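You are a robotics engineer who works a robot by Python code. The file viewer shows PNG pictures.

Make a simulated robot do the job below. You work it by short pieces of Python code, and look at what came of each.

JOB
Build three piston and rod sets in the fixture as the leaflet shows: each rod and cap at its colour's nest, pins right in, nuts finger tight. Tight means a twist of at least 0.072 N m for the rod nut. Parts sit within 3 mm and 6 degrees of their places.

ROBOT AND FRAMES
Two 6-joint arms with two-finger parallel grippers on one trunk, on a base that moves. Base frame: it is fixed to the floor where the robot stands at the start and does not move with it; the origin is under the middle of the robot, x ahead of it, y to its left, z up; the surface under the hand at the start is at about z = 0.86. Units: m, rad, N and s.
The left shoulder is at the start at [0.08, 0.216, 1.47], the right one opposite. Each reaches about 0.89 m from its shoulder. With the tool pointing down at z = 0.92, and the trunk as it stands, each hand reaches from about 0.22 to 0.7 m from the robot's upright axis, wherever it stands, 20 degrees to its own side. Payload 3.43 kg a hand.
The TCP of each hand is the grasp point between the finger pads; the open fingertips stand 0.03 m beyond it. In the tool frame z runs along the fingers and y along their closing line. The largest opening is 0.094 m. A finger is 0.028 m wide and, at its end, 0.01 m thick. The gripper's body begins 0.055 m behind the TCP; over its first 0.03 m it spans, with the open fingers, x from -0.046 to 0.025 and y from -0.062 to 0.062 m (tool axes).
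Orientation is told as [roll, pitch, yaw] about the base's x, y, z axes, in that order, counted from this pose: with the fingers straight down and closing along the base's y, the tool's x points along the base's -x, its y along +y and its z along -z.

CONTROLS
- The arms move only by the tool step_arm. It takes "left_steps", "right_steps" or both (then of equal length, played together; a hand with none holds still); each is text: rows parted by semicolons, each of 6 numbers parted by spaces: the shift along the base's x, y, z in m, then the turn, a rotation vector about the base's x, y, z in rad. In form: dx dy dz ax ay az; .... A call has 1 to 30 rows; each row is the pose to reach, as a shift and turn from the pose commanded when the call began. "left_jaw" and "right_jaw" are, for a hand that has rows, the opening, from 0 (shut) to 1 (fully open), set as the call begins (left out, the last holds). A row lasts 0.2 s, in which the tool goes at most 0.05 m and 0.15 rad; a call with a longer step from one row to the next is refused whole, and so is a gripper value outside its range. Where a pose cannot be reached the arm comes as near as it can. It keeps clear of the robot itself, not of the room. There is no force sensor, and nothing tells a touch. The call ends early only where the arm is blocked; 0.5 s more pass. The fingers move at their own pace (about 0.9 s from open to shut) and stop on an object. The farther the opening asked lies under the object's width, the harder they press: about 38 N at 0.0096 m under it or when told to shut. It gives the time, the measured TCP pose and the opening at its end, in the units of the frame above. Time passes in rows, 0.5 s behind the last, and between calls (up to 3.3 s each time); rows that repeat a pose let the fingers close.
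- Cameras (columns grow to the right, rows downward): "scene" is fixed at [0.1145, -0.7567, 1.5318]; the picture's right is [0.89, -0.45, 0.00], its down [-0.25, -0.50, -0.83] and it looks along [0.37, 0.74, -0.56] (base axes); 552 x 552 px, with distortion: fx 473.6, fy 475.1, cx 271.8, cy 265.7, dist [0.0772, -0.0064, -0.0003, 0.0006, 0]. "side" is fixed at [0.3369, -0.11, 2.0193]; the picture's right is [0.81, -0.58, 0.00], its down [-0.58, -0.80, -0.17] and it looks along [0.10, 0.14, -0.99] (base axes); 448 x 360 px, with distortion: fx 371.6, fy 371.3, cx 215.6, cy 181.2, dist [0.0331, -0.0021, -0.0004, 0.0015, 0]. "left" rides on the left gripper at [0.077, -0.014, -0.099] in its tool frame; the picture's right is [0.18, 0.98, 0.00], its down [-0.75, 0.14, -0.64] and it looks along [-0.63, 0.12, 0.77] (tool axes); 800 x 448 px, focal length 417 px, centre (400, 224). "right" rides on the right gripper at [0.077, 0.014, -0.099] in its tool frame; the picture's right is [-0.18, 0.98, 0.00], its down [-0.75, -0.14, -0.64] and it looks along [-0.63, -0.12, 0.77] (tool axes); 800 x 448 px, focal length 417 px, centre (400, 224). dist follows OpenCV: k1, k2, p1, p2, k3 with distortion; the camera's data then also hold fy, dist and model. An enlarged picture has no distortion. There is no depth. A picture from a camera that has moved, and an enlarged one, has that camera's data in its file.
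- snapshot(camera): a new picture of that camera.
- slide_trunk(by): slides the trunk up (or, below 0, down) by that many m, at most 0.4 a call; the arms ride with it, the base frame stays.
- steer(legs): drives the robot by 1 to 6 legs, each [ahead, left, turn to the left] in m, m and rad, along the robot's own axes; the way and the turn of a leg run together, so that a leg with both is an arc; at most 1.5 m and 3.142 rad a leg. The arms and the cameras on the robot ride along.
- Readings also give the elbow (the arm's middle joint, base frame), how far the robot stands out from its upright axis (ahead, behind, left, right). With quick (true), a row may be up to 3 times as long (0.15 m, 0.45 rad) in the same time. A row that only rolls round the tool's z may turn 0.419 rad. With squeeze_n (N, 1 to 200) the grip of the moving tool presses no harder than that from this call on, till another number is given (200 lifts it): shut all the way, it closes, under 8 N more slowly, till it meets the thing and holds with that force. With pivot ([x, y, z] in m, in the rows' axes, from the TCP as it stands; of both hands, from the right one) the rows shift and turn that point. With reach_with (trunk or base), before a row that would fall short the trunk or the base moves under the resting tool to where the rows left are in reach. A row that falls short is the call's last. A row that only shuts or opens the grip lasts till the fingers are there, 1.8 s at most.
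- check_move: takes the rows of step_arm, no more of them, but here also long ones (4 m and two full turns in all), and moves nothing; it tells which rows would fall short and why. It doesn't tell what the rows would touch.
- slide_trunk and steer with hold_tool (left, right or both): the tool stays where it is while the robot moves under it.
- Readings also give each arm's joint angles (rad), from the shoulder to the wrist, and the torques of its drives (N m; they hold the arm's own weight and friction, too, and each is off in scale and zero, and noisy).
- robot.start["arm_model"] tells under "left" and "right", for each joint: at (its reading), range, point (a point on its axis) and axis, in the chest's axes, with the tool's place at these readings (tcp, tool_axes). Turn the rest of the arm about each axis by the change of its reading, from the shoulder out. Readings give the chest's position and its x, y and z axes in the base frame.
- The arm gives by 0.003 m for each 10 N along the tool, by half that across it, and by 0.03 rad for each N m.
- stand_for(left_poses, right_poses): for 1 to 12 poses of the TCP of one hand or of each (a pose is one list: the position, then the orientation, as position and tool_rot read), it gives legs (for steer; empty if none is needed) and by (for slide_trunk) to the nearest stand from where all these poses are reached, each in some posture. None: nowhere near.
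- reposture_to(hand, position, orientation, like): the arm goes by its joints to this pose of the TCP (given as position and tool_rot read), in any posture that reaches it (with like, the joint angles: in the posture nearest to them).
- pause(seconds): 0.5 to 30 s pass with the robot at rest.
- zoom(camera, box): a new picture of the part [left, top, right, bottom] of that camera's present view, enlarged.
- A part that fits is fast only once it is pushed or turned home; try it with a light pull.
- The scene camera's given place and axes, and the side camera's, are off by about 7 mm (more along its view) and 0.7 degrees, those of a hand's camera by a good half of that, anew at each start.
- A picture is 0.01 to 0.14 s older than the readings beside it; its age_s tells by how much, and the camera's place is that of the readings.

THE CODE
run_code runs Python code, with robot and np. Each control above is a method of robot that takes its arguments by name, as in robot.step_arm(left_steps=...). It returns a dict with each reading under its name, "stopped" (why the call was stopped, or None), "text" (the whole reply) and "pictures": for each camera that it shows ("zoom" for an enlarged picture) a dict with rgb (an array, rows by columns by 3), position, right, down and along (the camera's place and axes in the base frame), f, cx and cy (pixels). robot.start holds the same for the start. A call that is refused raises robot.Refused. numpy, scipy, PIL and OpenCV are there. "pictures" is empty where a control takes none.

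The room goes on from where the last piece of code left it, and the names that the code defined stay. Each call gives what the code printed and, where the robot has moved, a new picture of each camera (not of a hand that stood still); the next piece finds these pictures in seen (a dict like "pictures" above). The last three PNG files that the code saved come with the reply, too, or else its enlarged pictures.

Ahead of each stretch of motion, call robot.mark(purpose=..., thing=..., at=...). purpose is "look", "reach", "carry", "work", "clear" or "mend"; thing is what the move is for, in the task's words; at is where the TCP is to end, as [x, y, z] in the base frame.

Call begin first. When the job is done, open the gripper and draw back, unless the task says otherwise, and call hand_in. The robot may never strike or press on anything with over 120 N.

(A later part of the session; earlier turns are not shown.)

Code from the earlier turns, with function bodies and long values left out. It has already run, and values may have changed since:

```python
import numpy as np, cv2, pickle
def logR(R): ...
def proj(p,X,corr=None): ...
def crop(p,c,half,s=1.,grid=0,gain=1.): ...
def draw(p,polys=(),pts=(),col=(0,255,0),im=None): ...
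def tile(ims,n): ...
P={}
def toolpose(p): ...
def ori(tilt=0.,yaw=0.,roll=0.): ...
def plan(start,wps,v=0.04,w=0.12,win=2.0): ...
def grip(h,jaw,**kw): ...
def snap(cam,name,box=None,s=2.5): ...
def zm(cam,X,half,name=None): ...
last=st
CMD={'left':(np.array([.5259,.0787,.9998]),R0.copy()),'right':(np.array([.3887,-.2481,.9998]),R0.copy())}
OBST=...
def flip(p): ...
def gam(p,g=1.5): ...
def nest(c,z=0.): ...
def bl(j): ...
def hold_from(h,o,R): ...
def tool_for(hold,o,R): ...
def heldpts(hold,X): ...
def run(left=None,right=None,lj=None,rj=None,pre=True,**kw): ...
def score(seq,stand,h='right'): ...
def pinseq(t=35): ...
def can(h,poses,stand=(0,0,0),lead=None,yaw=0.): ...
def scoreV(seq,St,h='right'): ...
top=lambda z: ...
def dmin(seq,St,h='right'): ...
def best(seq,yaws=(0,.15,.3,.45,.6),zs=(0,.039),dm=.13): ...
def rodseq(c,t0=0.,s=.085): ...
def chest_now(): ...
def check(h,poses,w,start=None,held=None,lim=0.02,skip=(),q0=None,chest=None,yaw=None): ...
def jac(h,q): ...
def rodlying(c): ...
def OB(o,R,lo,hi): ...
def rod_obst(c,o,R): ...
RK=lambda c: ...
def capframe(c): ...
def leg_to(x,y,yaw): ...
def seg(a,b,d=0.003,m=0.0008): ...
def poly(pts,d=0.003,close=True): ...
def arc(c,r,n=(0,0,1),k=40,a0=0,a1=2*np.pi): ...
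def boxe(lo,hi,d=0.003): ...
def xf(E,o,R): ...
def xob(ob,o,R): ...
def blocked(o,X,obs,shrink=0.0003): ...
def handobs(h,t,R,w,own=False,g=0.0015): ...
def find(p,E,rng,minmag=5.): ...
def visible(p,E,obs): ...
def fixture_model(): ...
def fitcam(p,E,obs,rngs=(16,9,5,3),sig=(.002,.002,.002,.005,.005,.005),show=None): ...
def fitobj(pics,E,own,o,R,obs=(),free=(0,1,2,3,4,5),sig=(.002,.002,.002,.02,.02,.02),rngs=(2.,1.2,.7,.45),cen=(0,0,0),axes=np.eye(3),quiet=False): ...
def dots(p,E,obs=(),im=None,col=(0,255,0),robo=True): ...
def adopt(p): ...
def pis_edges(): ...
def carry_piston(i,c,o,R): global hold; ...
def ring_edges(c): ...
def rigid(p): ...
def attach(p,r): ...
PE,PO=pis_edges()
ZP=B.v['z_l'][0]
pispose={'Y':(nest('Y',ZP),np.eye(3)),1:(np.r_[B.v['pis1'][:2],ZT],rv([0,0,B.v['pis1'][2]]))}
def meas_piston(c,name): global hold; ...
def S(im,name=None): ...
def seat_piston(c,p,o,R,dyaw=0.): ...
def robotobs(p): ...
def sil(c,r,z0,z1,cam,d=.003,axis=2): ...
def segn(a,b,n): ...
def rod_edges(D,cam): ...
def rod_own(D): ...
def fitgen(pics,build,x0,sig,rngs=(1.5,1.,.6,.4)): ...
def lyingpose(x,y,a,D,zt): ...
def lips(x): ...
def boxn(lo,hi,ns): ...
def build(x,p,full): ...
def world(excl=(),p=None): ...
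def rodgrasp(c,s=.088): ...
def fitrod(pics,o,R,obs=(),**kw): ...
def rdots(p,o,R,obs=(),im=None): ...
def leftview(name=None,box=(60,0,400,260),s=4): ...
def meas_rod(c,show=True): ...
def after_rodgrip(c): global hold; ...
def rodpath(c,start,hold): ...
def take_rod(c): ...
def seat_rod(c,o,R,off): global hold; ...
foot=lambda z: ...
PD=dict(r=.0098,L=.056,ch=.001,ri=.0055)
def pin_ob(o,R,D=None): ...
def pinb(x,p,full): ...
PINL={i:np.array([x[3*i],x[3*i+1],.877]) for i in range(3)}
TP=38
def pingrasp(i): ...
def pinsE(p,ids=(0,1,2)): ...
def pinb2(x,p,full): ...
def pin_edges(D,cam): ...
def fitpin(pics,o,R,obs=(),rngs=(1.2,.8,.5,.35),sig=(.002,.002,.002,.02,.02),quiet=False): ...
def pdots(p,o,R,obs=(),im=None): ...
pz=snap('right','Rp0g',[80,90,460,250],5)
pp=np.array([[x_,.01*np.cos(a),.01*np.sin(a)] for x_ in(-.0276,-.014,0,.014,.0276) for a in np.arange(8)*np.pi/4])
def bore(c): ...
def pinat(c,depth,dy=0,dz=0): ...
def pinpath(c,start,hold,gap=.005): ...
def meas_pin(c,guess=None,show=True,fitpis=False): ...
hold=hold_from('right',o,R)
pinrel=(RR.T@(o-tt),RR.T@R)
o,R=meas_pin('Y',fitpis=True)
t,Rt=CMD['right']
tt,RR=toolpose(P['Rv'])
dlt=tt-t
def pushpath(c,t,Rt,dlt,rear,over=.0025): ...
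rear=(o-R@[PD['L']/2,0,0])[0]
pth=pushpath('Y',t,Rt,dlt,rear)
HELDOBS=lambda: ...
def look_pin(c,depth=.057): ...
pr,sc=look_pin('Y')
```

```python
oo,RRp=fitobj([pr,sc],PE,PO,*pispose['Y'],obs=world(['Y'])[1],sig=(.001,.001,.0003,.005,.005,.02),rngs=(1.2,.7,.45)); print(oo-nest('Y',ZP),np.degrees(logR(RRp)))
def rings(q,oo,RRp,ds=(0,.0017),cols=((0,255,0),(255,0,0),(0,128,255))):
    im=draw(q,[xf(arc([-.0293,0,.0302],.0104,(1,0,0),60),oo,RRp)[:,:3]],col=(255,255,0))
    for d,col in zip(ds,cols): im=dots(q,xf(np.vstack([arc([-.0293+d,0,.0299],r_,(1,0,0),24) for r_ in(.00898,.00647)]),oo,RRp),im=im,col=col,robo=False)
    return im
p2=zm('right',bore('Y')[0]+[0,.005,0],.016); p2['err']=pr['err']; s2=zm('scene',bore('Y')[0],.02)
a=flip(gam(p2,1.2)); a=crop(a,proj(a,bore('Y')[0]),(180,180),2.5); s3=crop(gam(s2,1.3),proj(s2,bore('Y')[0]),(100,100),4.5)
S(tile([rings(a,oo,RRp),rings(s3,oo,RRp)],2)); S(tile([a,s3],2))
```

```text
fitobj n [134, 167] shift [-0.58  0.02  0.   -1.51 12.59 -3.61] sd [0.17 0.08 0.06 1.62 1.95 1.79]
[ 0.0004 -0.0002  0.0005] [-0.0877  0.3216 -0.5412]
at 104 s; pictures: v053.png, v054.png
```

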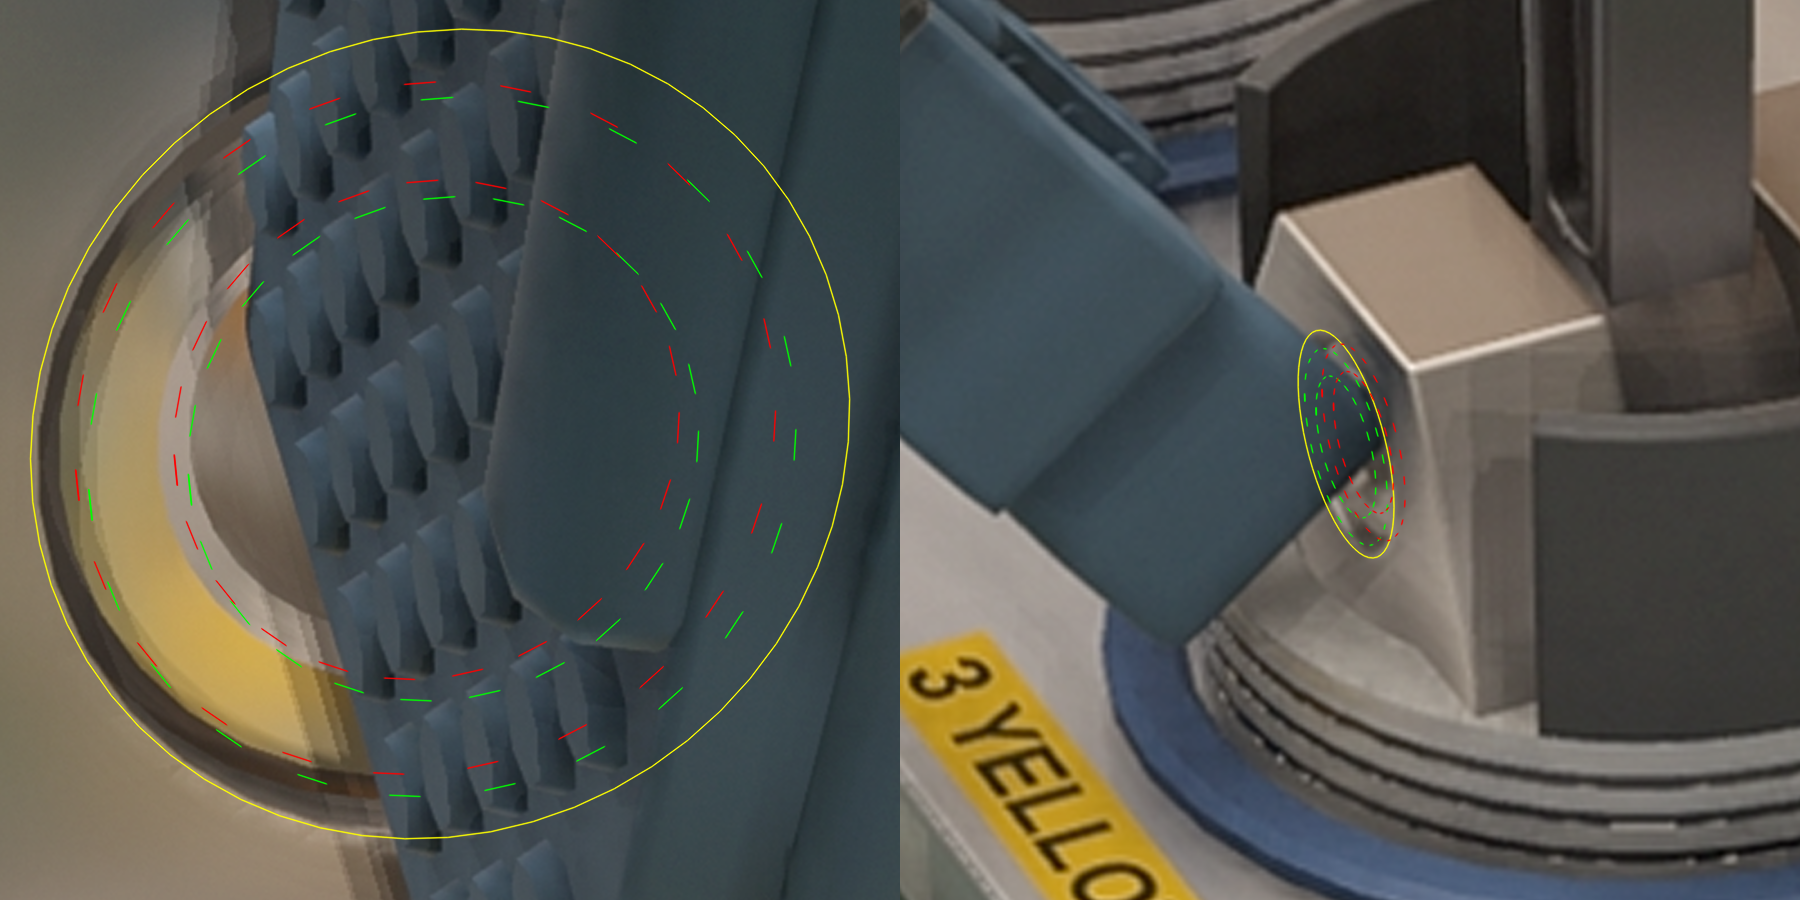

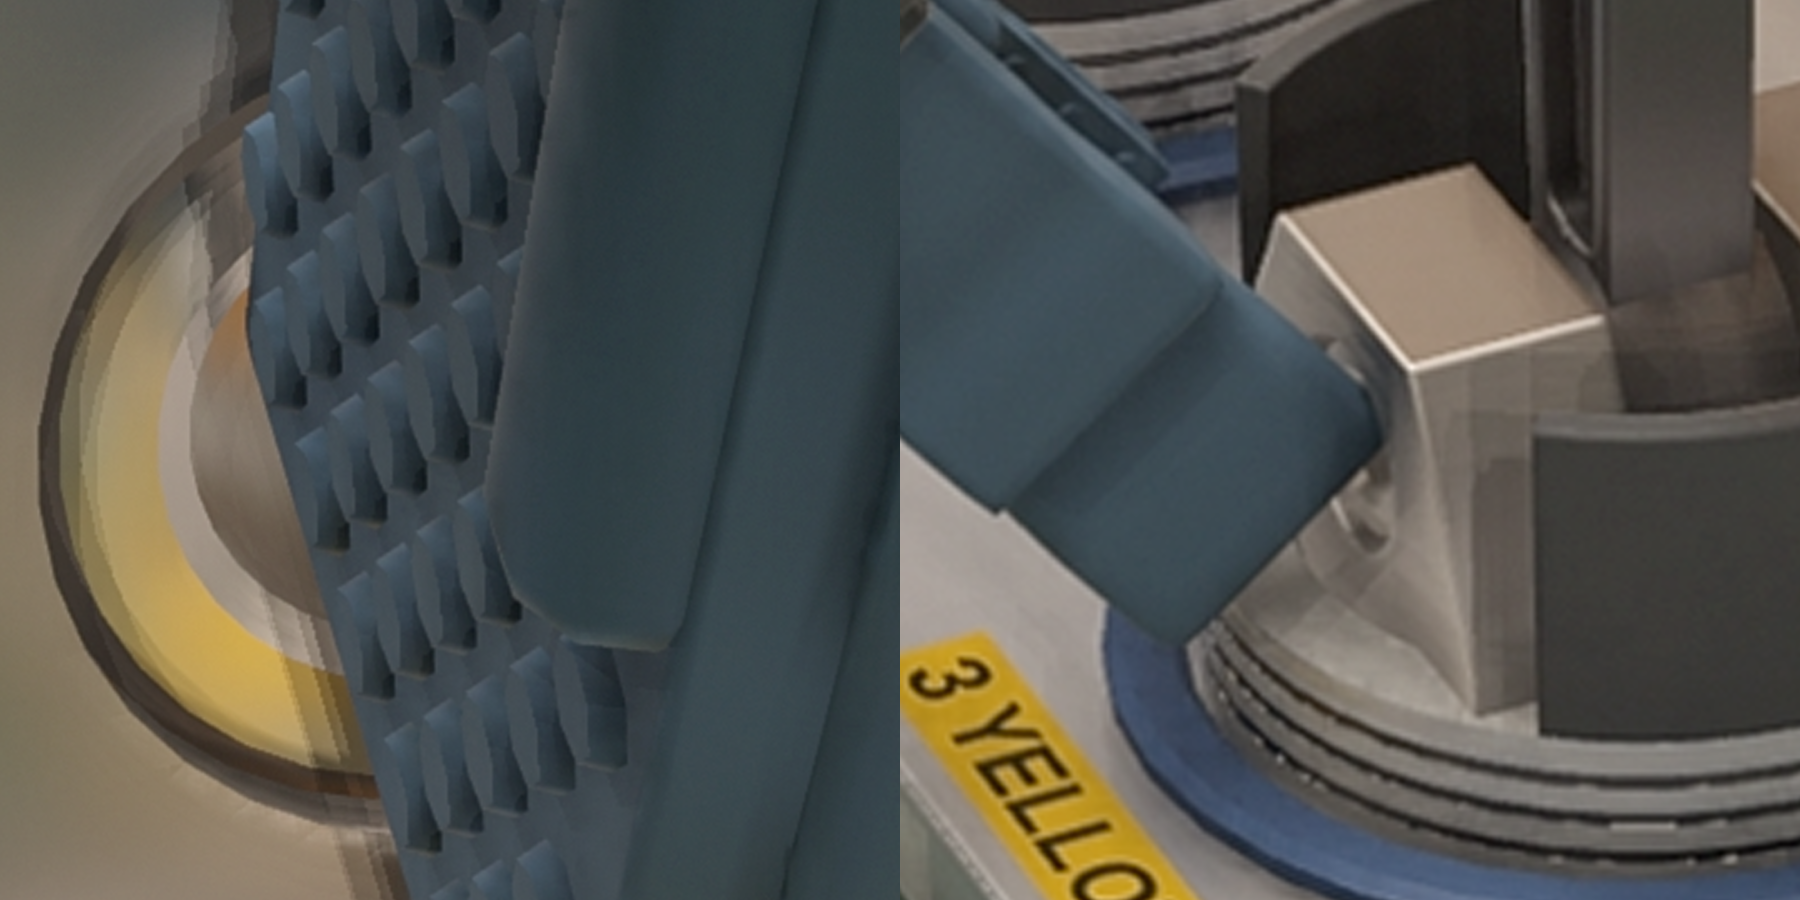

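```python
pispose['Y']=(nest('Y',ZP)+[.0007,-.0002,.0001],np.eye(3))
def pingrasp(i): return PINL[i]+[-.0344,.0006,.0244],ori(TP)
def topin(i):
    g=pingrasp(i); t,Rt=CMD['right']
    return plan(CMD['right'],[(t+[-.02,0,.004],Rt,.015),([.40,t[1]-.05,.945],Rt),([g[0][0]+.012,g[0][1]+.035,.94],Rt),(g[0]+[.001,0,.02],Rt,.02),(*g,.01)])
pl_=topin(1); check('right',pl_,.038,skip=['pisY'])
robot.mark(purpose='reach',thing='pin',at=pingrasp(1)[0].tolist())
run(right=pl_)
def prepin(i,ids):
    global pz
    pz=snap('right','Rp',[80,90,460,250],5); pz['err']=pz['err']+[.001,0,0,0,0,0]; O=[OBST[k] for k in OBST if k[:3] in('pin','rai')]
    fitcam(pz,pinsE(pz,ids),O,rngs=(20,16,12,8,6,4,3),sig=(.004,.004,.004,.005,.005,.005)); tt,RR=toolpose(pz); print('pin - tcp',(1000*(PINL[i]-tt)).round(1))
    S(flip(dict(pz,rgb=dots(gam(pz,1.3),pinsE(pz,ids),O)))['rgb'])
prepin(1,(1,2))
```

```text
14 rows; ik err 0.0000 margin 0.09 maxdq 0.13 q [ 0.17 -0.18  0.    2.44 -0.05 -1.6   0.06] | finger-tray 2.1@14, finger-rail1-1 6.7@14, finger-rail0-1 7.6@14, finger-rail1+1 7.7@14, finger-pin1 8.0@11, finger-rail2+1 8.9@14, finger-table 9.4@14, finger-pin2 11.3@14, finger-plate 13.3@1, finger-rodSY 16.8@1
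right t 106.9 cmd [ 0.3373 -0.0997  0.9014] err mm [ 0.5 -1.   1.4] mrad [-2.4 -2.8  0.1] w 0.0381 q [ 0.18 -0.18  0.    2.45 -0.04 -1.6   0.05] tq [ 0.43  4.79 -0.06  5.29 -0.09  0.84  0.08]
fitcam n 153 med 0.28 true-read [ 0.9 -0.   0.  -0.6  6.7 -1.3] true-cmd [ 0.8 -0.2  0.4 -1.6  5.  -0.5] sd [0.2 0.1 0.1 1.6 2.6 2. ]
pin - tcp [ 33.6  -0.4 -24.8]
at 107 s; pictures: scene, right, side, v055.png
```

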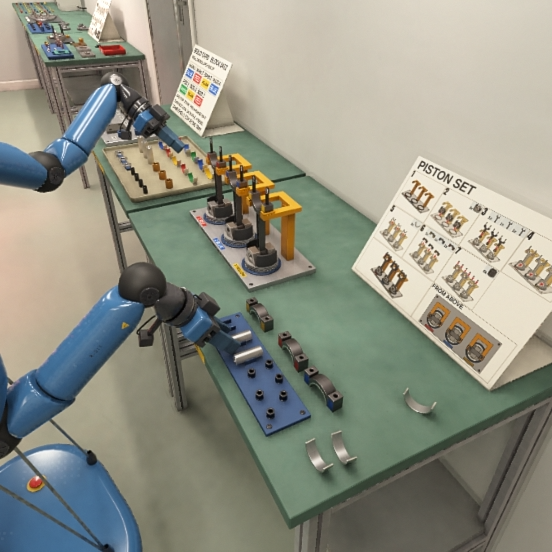

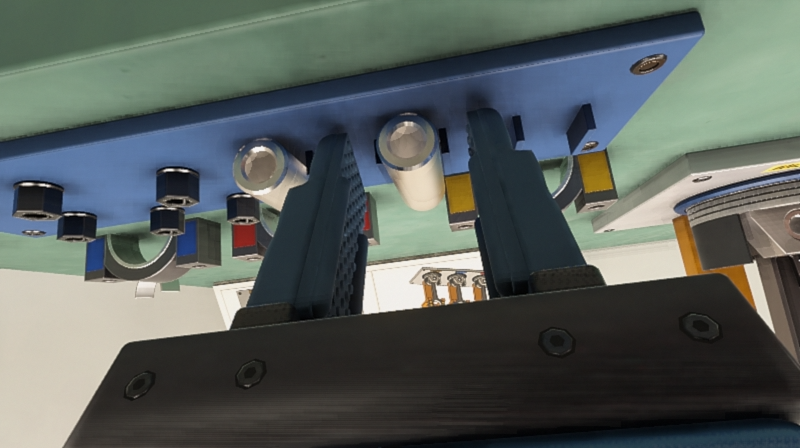

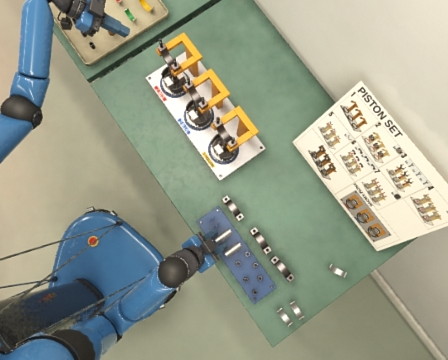

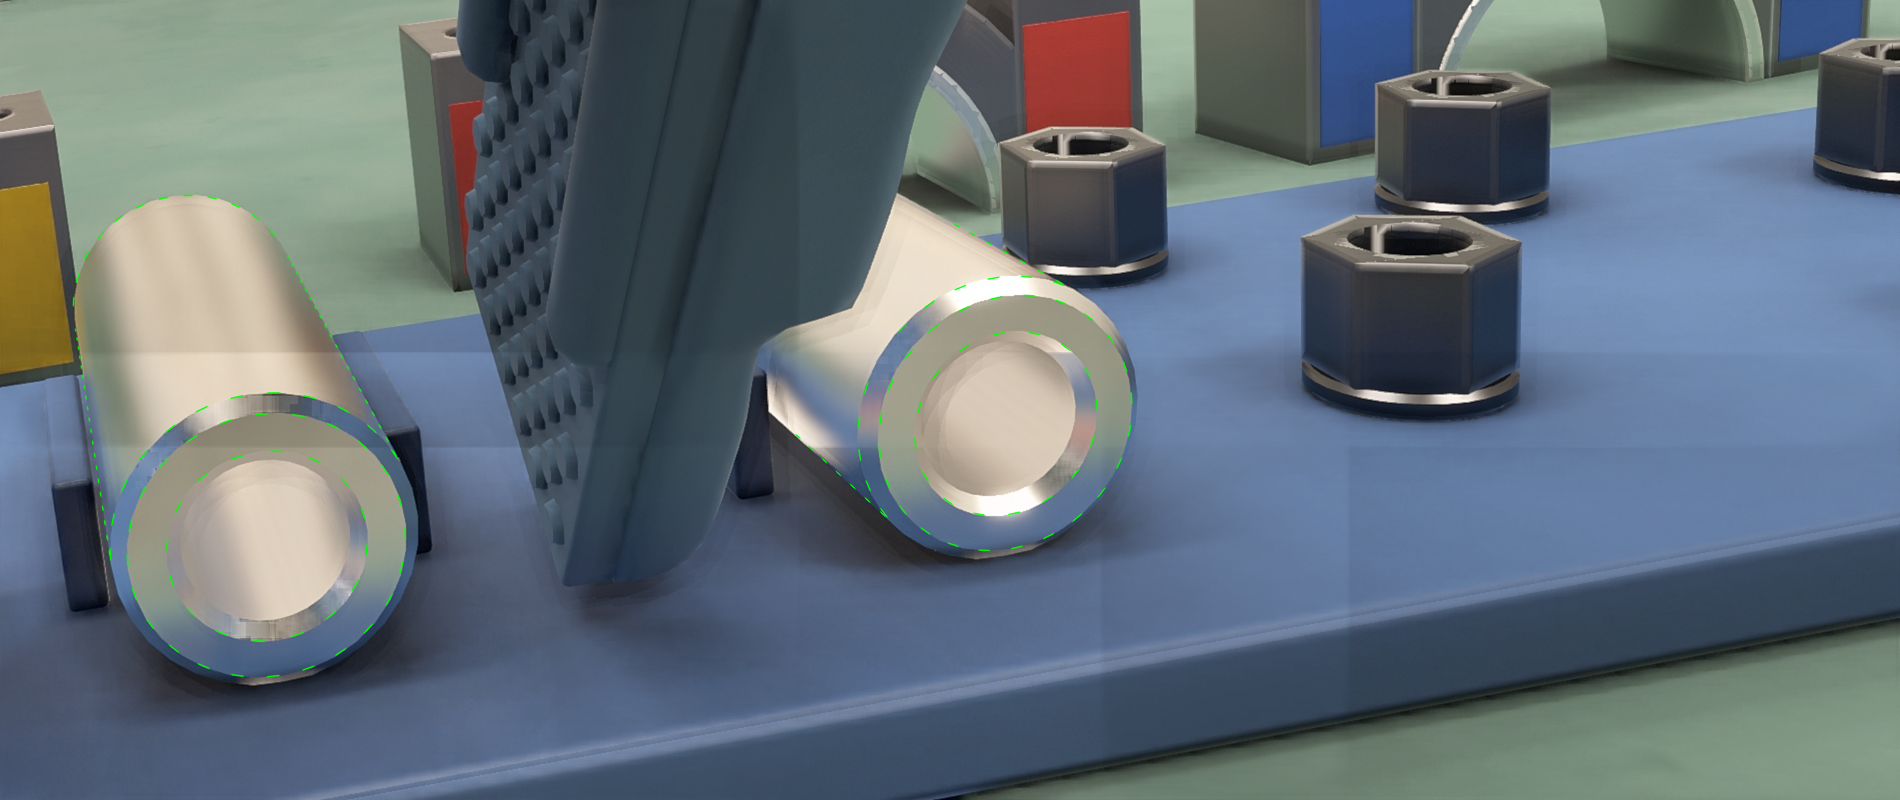

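```python
P['Rp1']=pz; P['Rp1w']=snap('right','Rp1w',[0,150,260,310],6)
grip('right',0.)
assert last['right_width']<.0205
def takepin(i,c,rel):
    global hold,pinrel,HELDOBS
    hold=hold_from('right',CMD['right'][0]+rel,np.eye(3)); pinrel=hold; OBST.pop('pin%d'%i)
    hv=tool_for(hold,*pinat(c,-.0055,0,.0004)); g_,Rg=CMD['right']
    wp=[(g_+[0,0,.03],Rg,.015),([g_[0]+.02,g_[1]+.07,.942],Rg),([.385,hv[0][1]-.06,.936],Rg),(hv[0]+[-.022,-.004,.001],hv[1],.035),(*hv,.008)]
    pl_=plan(CMD['right'],wp); check('right',pl_,.02,held=heldpts(hold,pp),skip=['pis'+c])
    robot.mark(purpose='carry',thing='pin',at=tool_for(hold,*pinat(c,.027))[0].tolist())
    return pl_
pl_=takepin(1,'B',np.array([.0336,-.0003,-.0248]))
```

```text
right t 107.7 cmd [ 0.3373 -0.0997  0.9014] err mm [ 0.6 -0.9  1.1] mrad [-2.4 -2.8  1.1] w 0.0192 q [ 0.18 -0.18  0.    2.45 -0.04 -1.6   0.05] tq [ 0.4   4.71 -0.06  5.37 -0.05  0.84  0.06]
16 rows; ik err 0.0000 margin 0.08 maxdq 0.13 q [-0.59  0.52  0.    1.61 -0.48 -1.63  0.69] | held-tray 0.9@1, held-rail1+1 2.0@1, held-rail1-1 2.1@1, finger-tray 3.5@1, finger-rail1+1 5.0@1, finger-rail1-1 5.0@1, held-table 8.2@1, finger-table 10.8@1, finger-rail0-1 16.2@1, held-plate 16.6@16, held-capY 17.5@6, finger-rail2+1 17.7@1
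at 108 s; pictures: scene, right, side, 876_zoom.png, 877_zoom.png, 878_zoom.png
```

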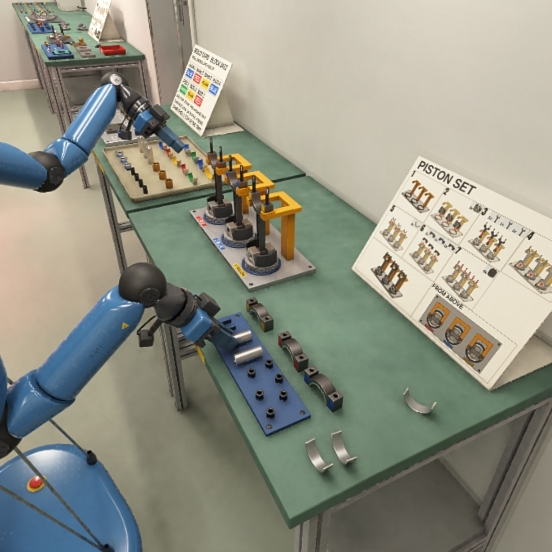

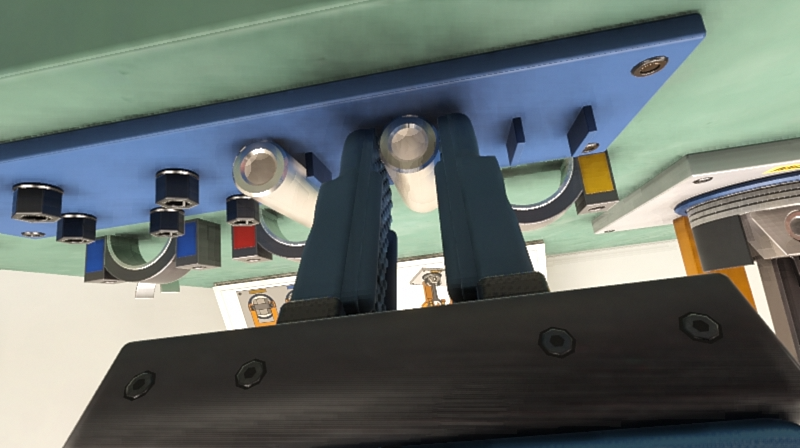

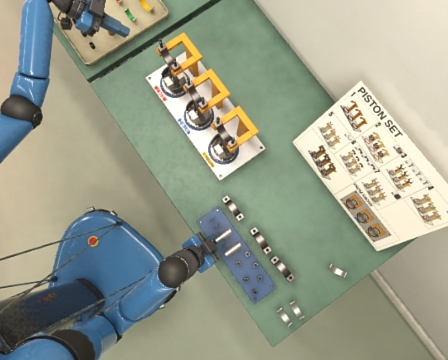

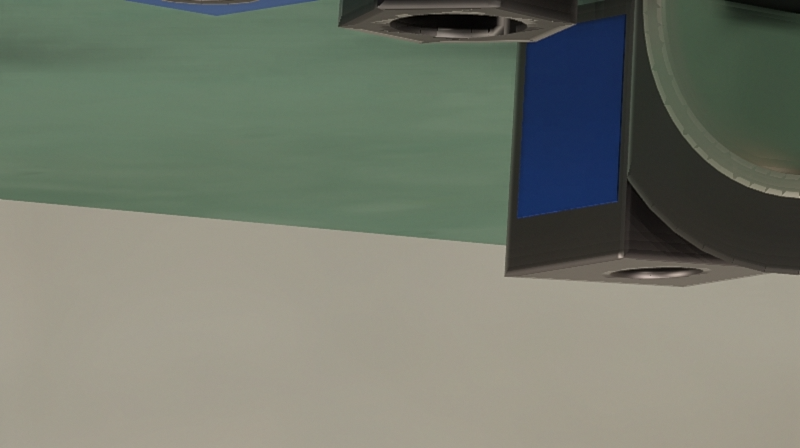

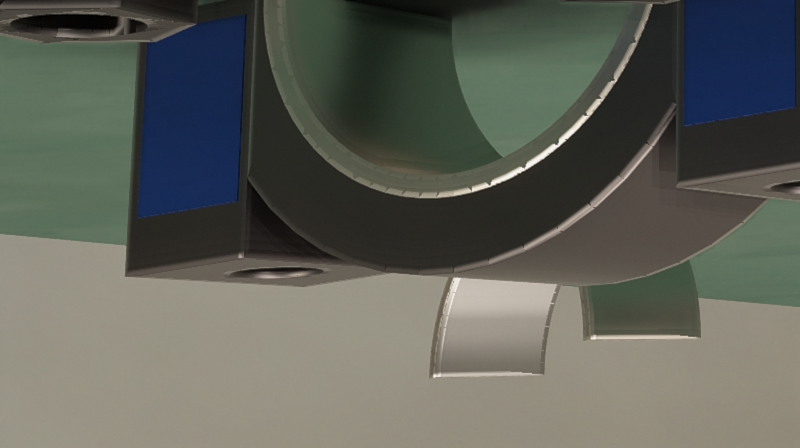

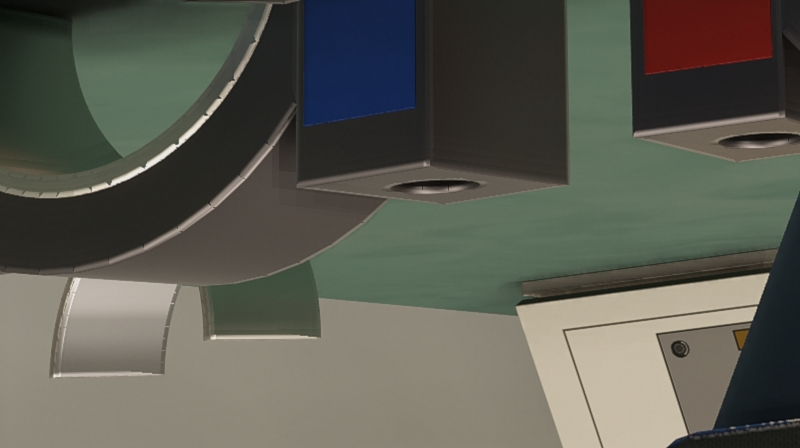

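```python
run(right=pl_)
o,R=meas_pin('B',fitpis=True); print(pispose['B'][0]-nest('B',ZP), np.degrees(logR(pispose['B'][1])))
py=zm('right',bore('Y')[0],.03); py['err']=P['Rv']['err']; S(tile([flip(gam(py,1.3)),rings(flip(gam(py,1.3)),*pispose['Y'],ds=(0,.0017,.0034))],2))
```

```text
right t 111.4 cmd [0.4345 0.2552 0.9289] err mm [ 0.2 -0.9 -0.6] mrad [-0.8 -0.8  1.4] w 0.0188 q [-0.59  0.52  0.    1.61 -0.48 -1.64  0.68] tq [ 0.14 16.59 -0.05  5.99 -0.55  0.69  0.01]
fitcam n 464 med 0.77 true-read [ 0.2  0.6  0.1  0.1  8.7 -1.3] true-cmd [-0.   0.1 -0.5 -1.7  7.7  0.4] sd [0.1 0.1 0.1 0.3 1.5 0.8]
fitobj n [23, 197] shift [-0.83 -0.04  0.43  0.01  1.63 -1.05] sd [0.18 0.18 0.1  2.83 3.33 5.79]
pin shift [ 0.29  0.18  0.96 -7.08 -5.59] sd [0.42 0.06 0.13 3.72 2.58]
front end - bore (depth,y,z) [-4.67  0.07  0.12] pin turn rel. bore deg [-0.09 -0.06 -0.24] pin in tool [-0.012  -0.0001  0.0396]
[-0.0001 -0.      0.0004] [ 0.0005  0.0934 -0.06  ]
at 111 s; pictures: scene, right, side, v056.png, v057.png
```

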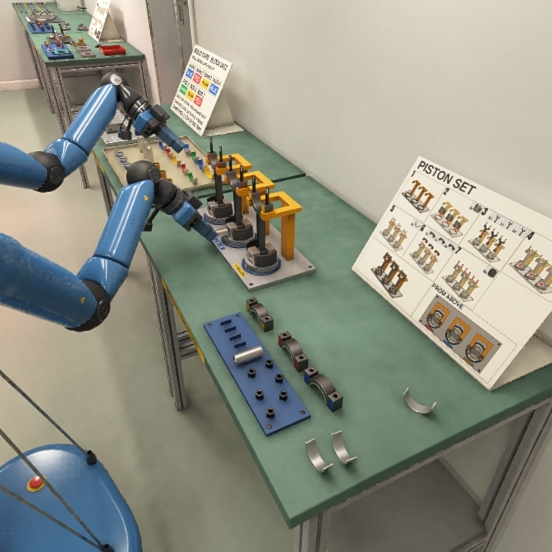

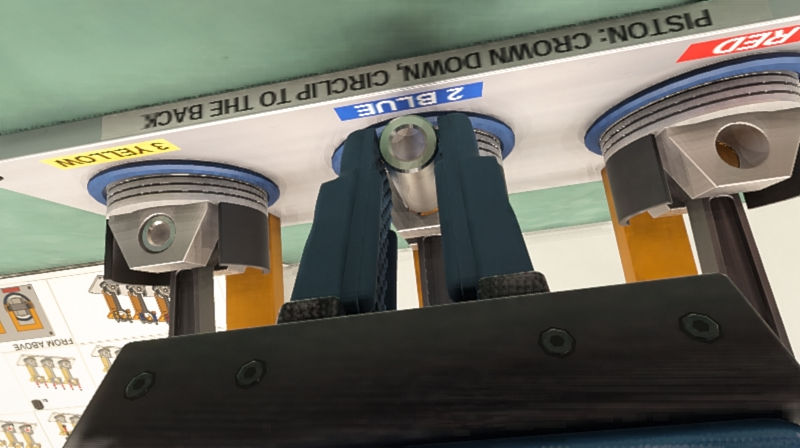

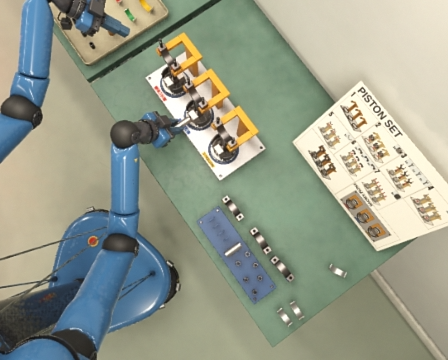

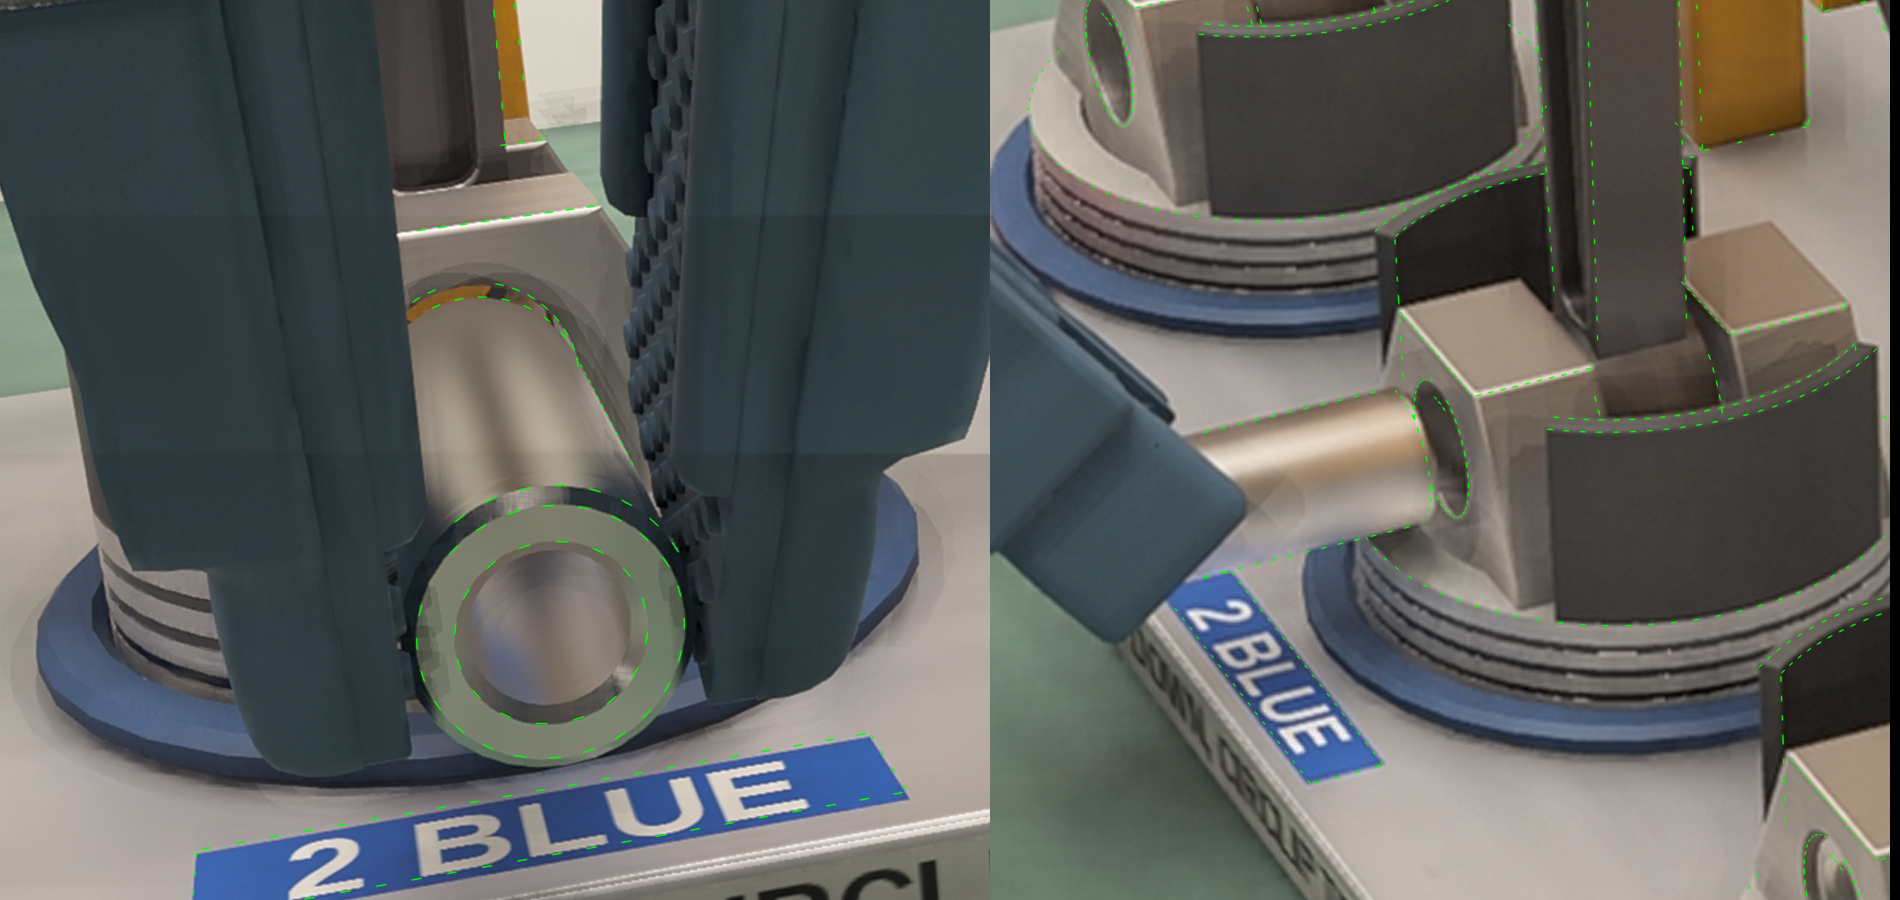

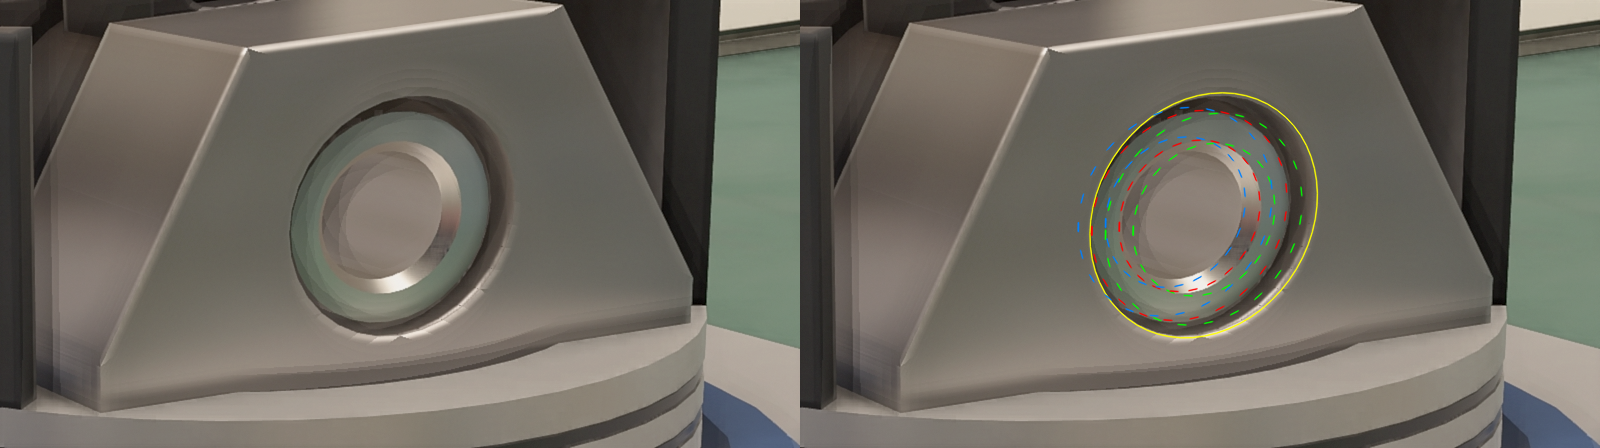

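```python
def feed(c,o,R,first=.0035,full=.0275):
    global hold,pinrel
    hold=hold_from('right',o,R); tt,RR=toolpose(P['Rv']); pinrel=(RR.T@(o-tt),RR.T@R)
    b,Rb=bore(c); fr=o+R@[PD['L']/2,0,0]-b; t,Rt=CMD['right']; cor=np.array([0,-fr[1],-fr[2]-.0001])
    robot.mark(purpose='work',thing='pin',at=(t+cor+[full-fr[0],0,0]).tolist())
    run(right=[(t+cor+[x_,0,0],Rt) for x_ in np.linspace(0,first-fr[0],5)[1:]])
    o,R=meas_pin(c,show=False); fr=o+R@[PD['L']/2,0,0]-b
    if fr[0]<first-.0013 or abs(fr[2])>.0008: print('not in'); return meas_pin(c,fitpis=True)
    t,Rt=CMD['right']; cor=np.array([0,-fr[1],-fr[2]])*.5
    run(right=plan(CMD['right'],[(t+cor+[.003,0,0],Rt,.003),(t+cor+[full-fr[0],0,0],Rt,.005)]))
    return meas_pin(c,fitpis=True)
o,R=feed('B',o,R); print(pispose['B'][0]-nest('B',ZP), np.degrees(logR(pispose['B'][1])))
```

```text
right t 112.6 cmd [0.4427 0.2551 0.9287] err mm [0.3 0.4 1.2] mrad [-1.6  3.2  2.8] w 0.0188 q [-0.58  0.53  0.    1.58 -0.47 -1.62  0.68] tq [ 0.96 17.37 -0.01  6.49 -0.67  0.95  0.02]
fitcam n 439 med 0.72 true-read [ 0.2  0.7 -0.9  0.1  6.6 -2.1] true-cmd [ 0.3  0.4 -0.2 -0.9  9.3 -0.1] sd [0.1 0.1 0.1 0.3 1.4 0.8]
pin shift [-0.65  0.07  0.27  0.06  1.04] sd [0.36 0.06 0.13 4.64 2.62]
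front end - bore (depth,y,z) [3.11 0.45 0.32] pin turn rel. bore deg [-0.05  0.04 -0.21] pin in tool [-0.0117 -0.0001  0.039 ]
right t 114.3 cmd [0.467  0.2549 0.9285] err mm [ 0.8 -1.  -0.2] mrad [-0.8  3.2  3.4] w 0.0188 q [-0.54  0.57  0.    1.51 -0.45 -1.58  0.66] tq [ 1.5  17.54 -0.07  6.4  -0.86  0.8   0.05]
fitcam n 337 med 0.87 true-read [-0.4  0.4 -0.3 -1.3  5.9 -1.5] true-cmd [-0.3  0.4 -0.3 -1.6  8.   2.1] sd [0.1 0.1 0.1 0.4 1.8 0.7]
fitobj n [34, 175] shift [ 0.28  0.34 -0.02 -1.42  3.38  0.22] sd [0.19 0.13 0.08 2.77 3.09 6.73]
pin shift [-0.58  0.05  0.21  0.94  0.98] sd [0.48 0.16 0.33 8.05 5.6 ]
front end - bore (depth,y,z) [26.71 -0.05  0.09] pin turn rel. bore deg [-0.01 -0.18 -0.1 ] pin in tool [-0.0117 -0.0001  0.0391]
[0.0002 0.0003 0.0004] [-0.0811  0.287  -0.0477]
at 114 s; pictures: scene, right, side, v058.png
```

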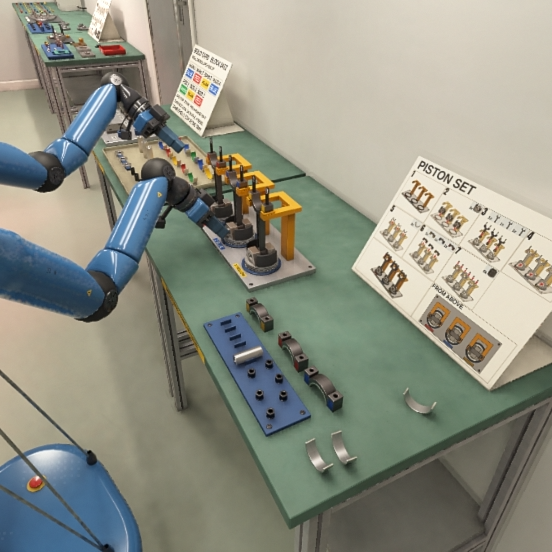

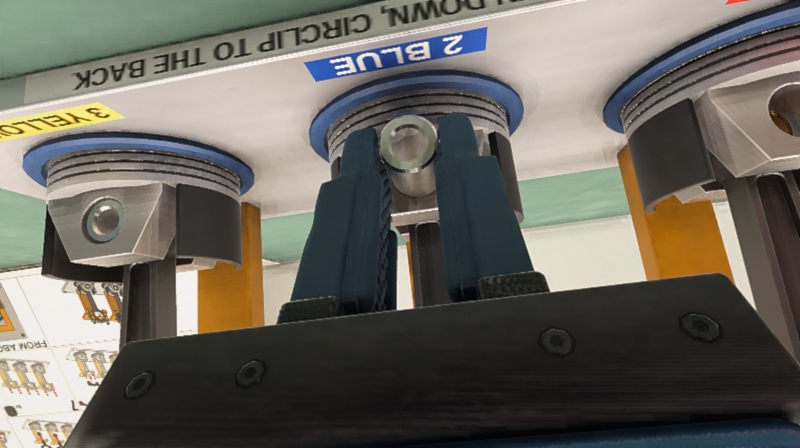

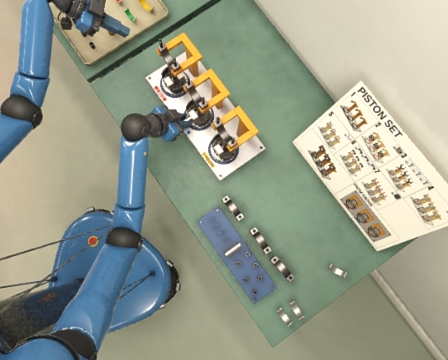

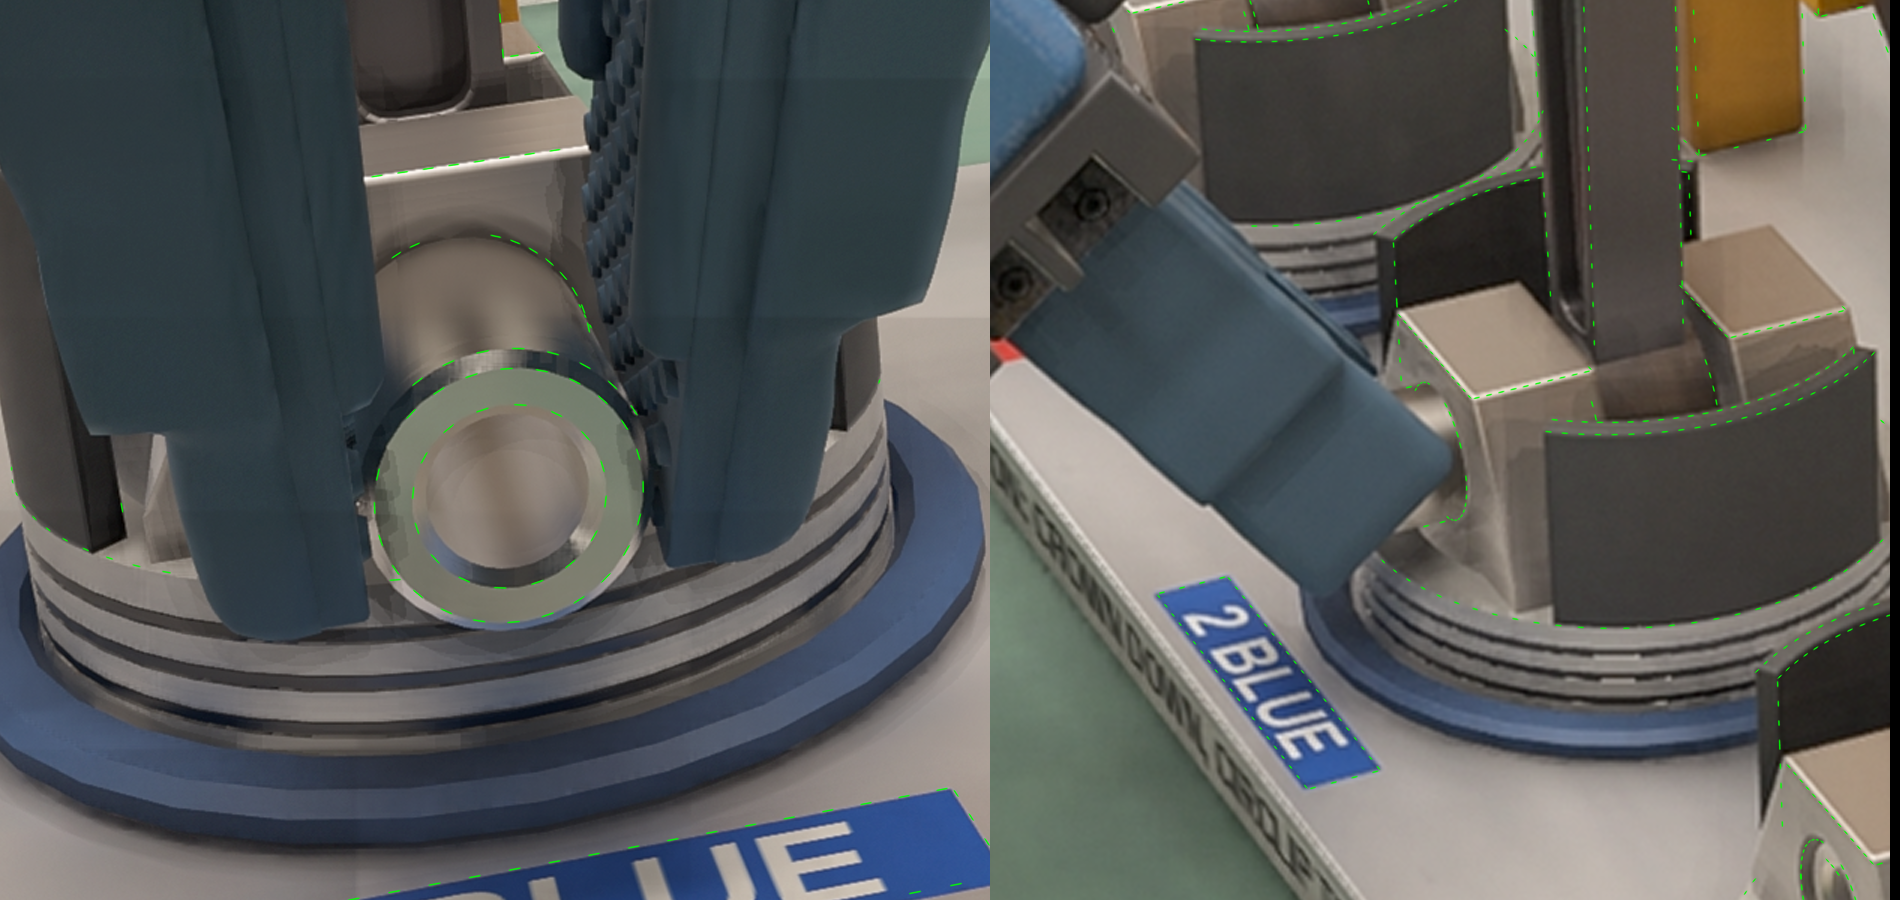

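```python
def pushhome(c,o,R,over=.0025):
    t,Rt=CMD['right']; tt,RR=toolpose(P['Rv']); dlt=tt-t
    rear=(o-R@[PD['L']/2,0,0])[0]; pth=pushpath(c,t,Rt,dlt,rear,over); print(np.round(pth[-1],4))
    robot.mark(purpose='work',thing='pin',at=pth[-1].tolist())
    grip('right',.40)
    run(right=[(v,Rt) for v in pth])
    b=bore(c)[0]; pr=snap('right','Rv',[190,0,800,320],3.2); WE,WO=world(p=pr); fitcam(pr,WE,WO,rngs=(20,12,8,5,3)); sc=zm('scene',b+[-.005,0,0],.045)
    oo,RRp=fitobj([pr,sc],PE,PO,*pispose[c],obs=world([c])[1],sig=(.001,.001,.0003,.005,.005,.02),rngs=(1.2,.7,.45)); print(oo-nest(c,ZP),np.degrees(logR(RRp)))
    p2=zm('right',b+[0,.005,0],.016); p2['err']=pr['err']; a=flip(gam(p2,1.2)); a=crop(a,proj(a,b),(180,180),2.5); s3=crop(gam(sc,1.3),proj(sc,b),(150,150),3)
    S(tile([rings(a,oo,RRp),s3],2)); return oo,RRp
oo,RRp=pushhome('B',o,R)
```

```text
[0.4752 0.2791 0.9236]
right t 115.0 cmd [0.467  0.2549 0.9285] err mm [ 0.9 -1.9  1.9] mrad [-0.8  3.2  3.4] w 0.0379 q [-0.54  0.57  0.    1.51 -0.45 -1.58  0.66] tq [-0.01 17.72 -0.05  5.36 -0.55  0.7   0.09]
right t 117.7 cmd [0.4752 0.2791 0.9236] err mm [-1.6 -0.7  1.8] mrad [-1.6  3.2  1.8] w 0.0379 q [-0.56  0.63  0.    1.39 -0.46 -1.54  0.71] tq [ 2.27 19.06 -0.02  6.26 -0.95  1.16 -0.05]
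fitcam n 461 med 0.61 true-read [-0.2  1.6 -1.7 -2.6  5.2 -0.6] true-cmd [-2.1  1.7 -0.4 -3.3  9.   1.7] sd [0.1 0.1 0.1 0.5 1.2 0.6]
fitobj n [127, 180] shift [ 0.35  0.   -0.1   0.97  0.08  0.65] sd [0.17 0.08 0.06 1.56 1.84 1.8 ]
[0.0005 0.0003 0.0003] [-0.0258  0.2918 -0.01  ]
at 118 s; pictures: scene, right, side, v059.png
```

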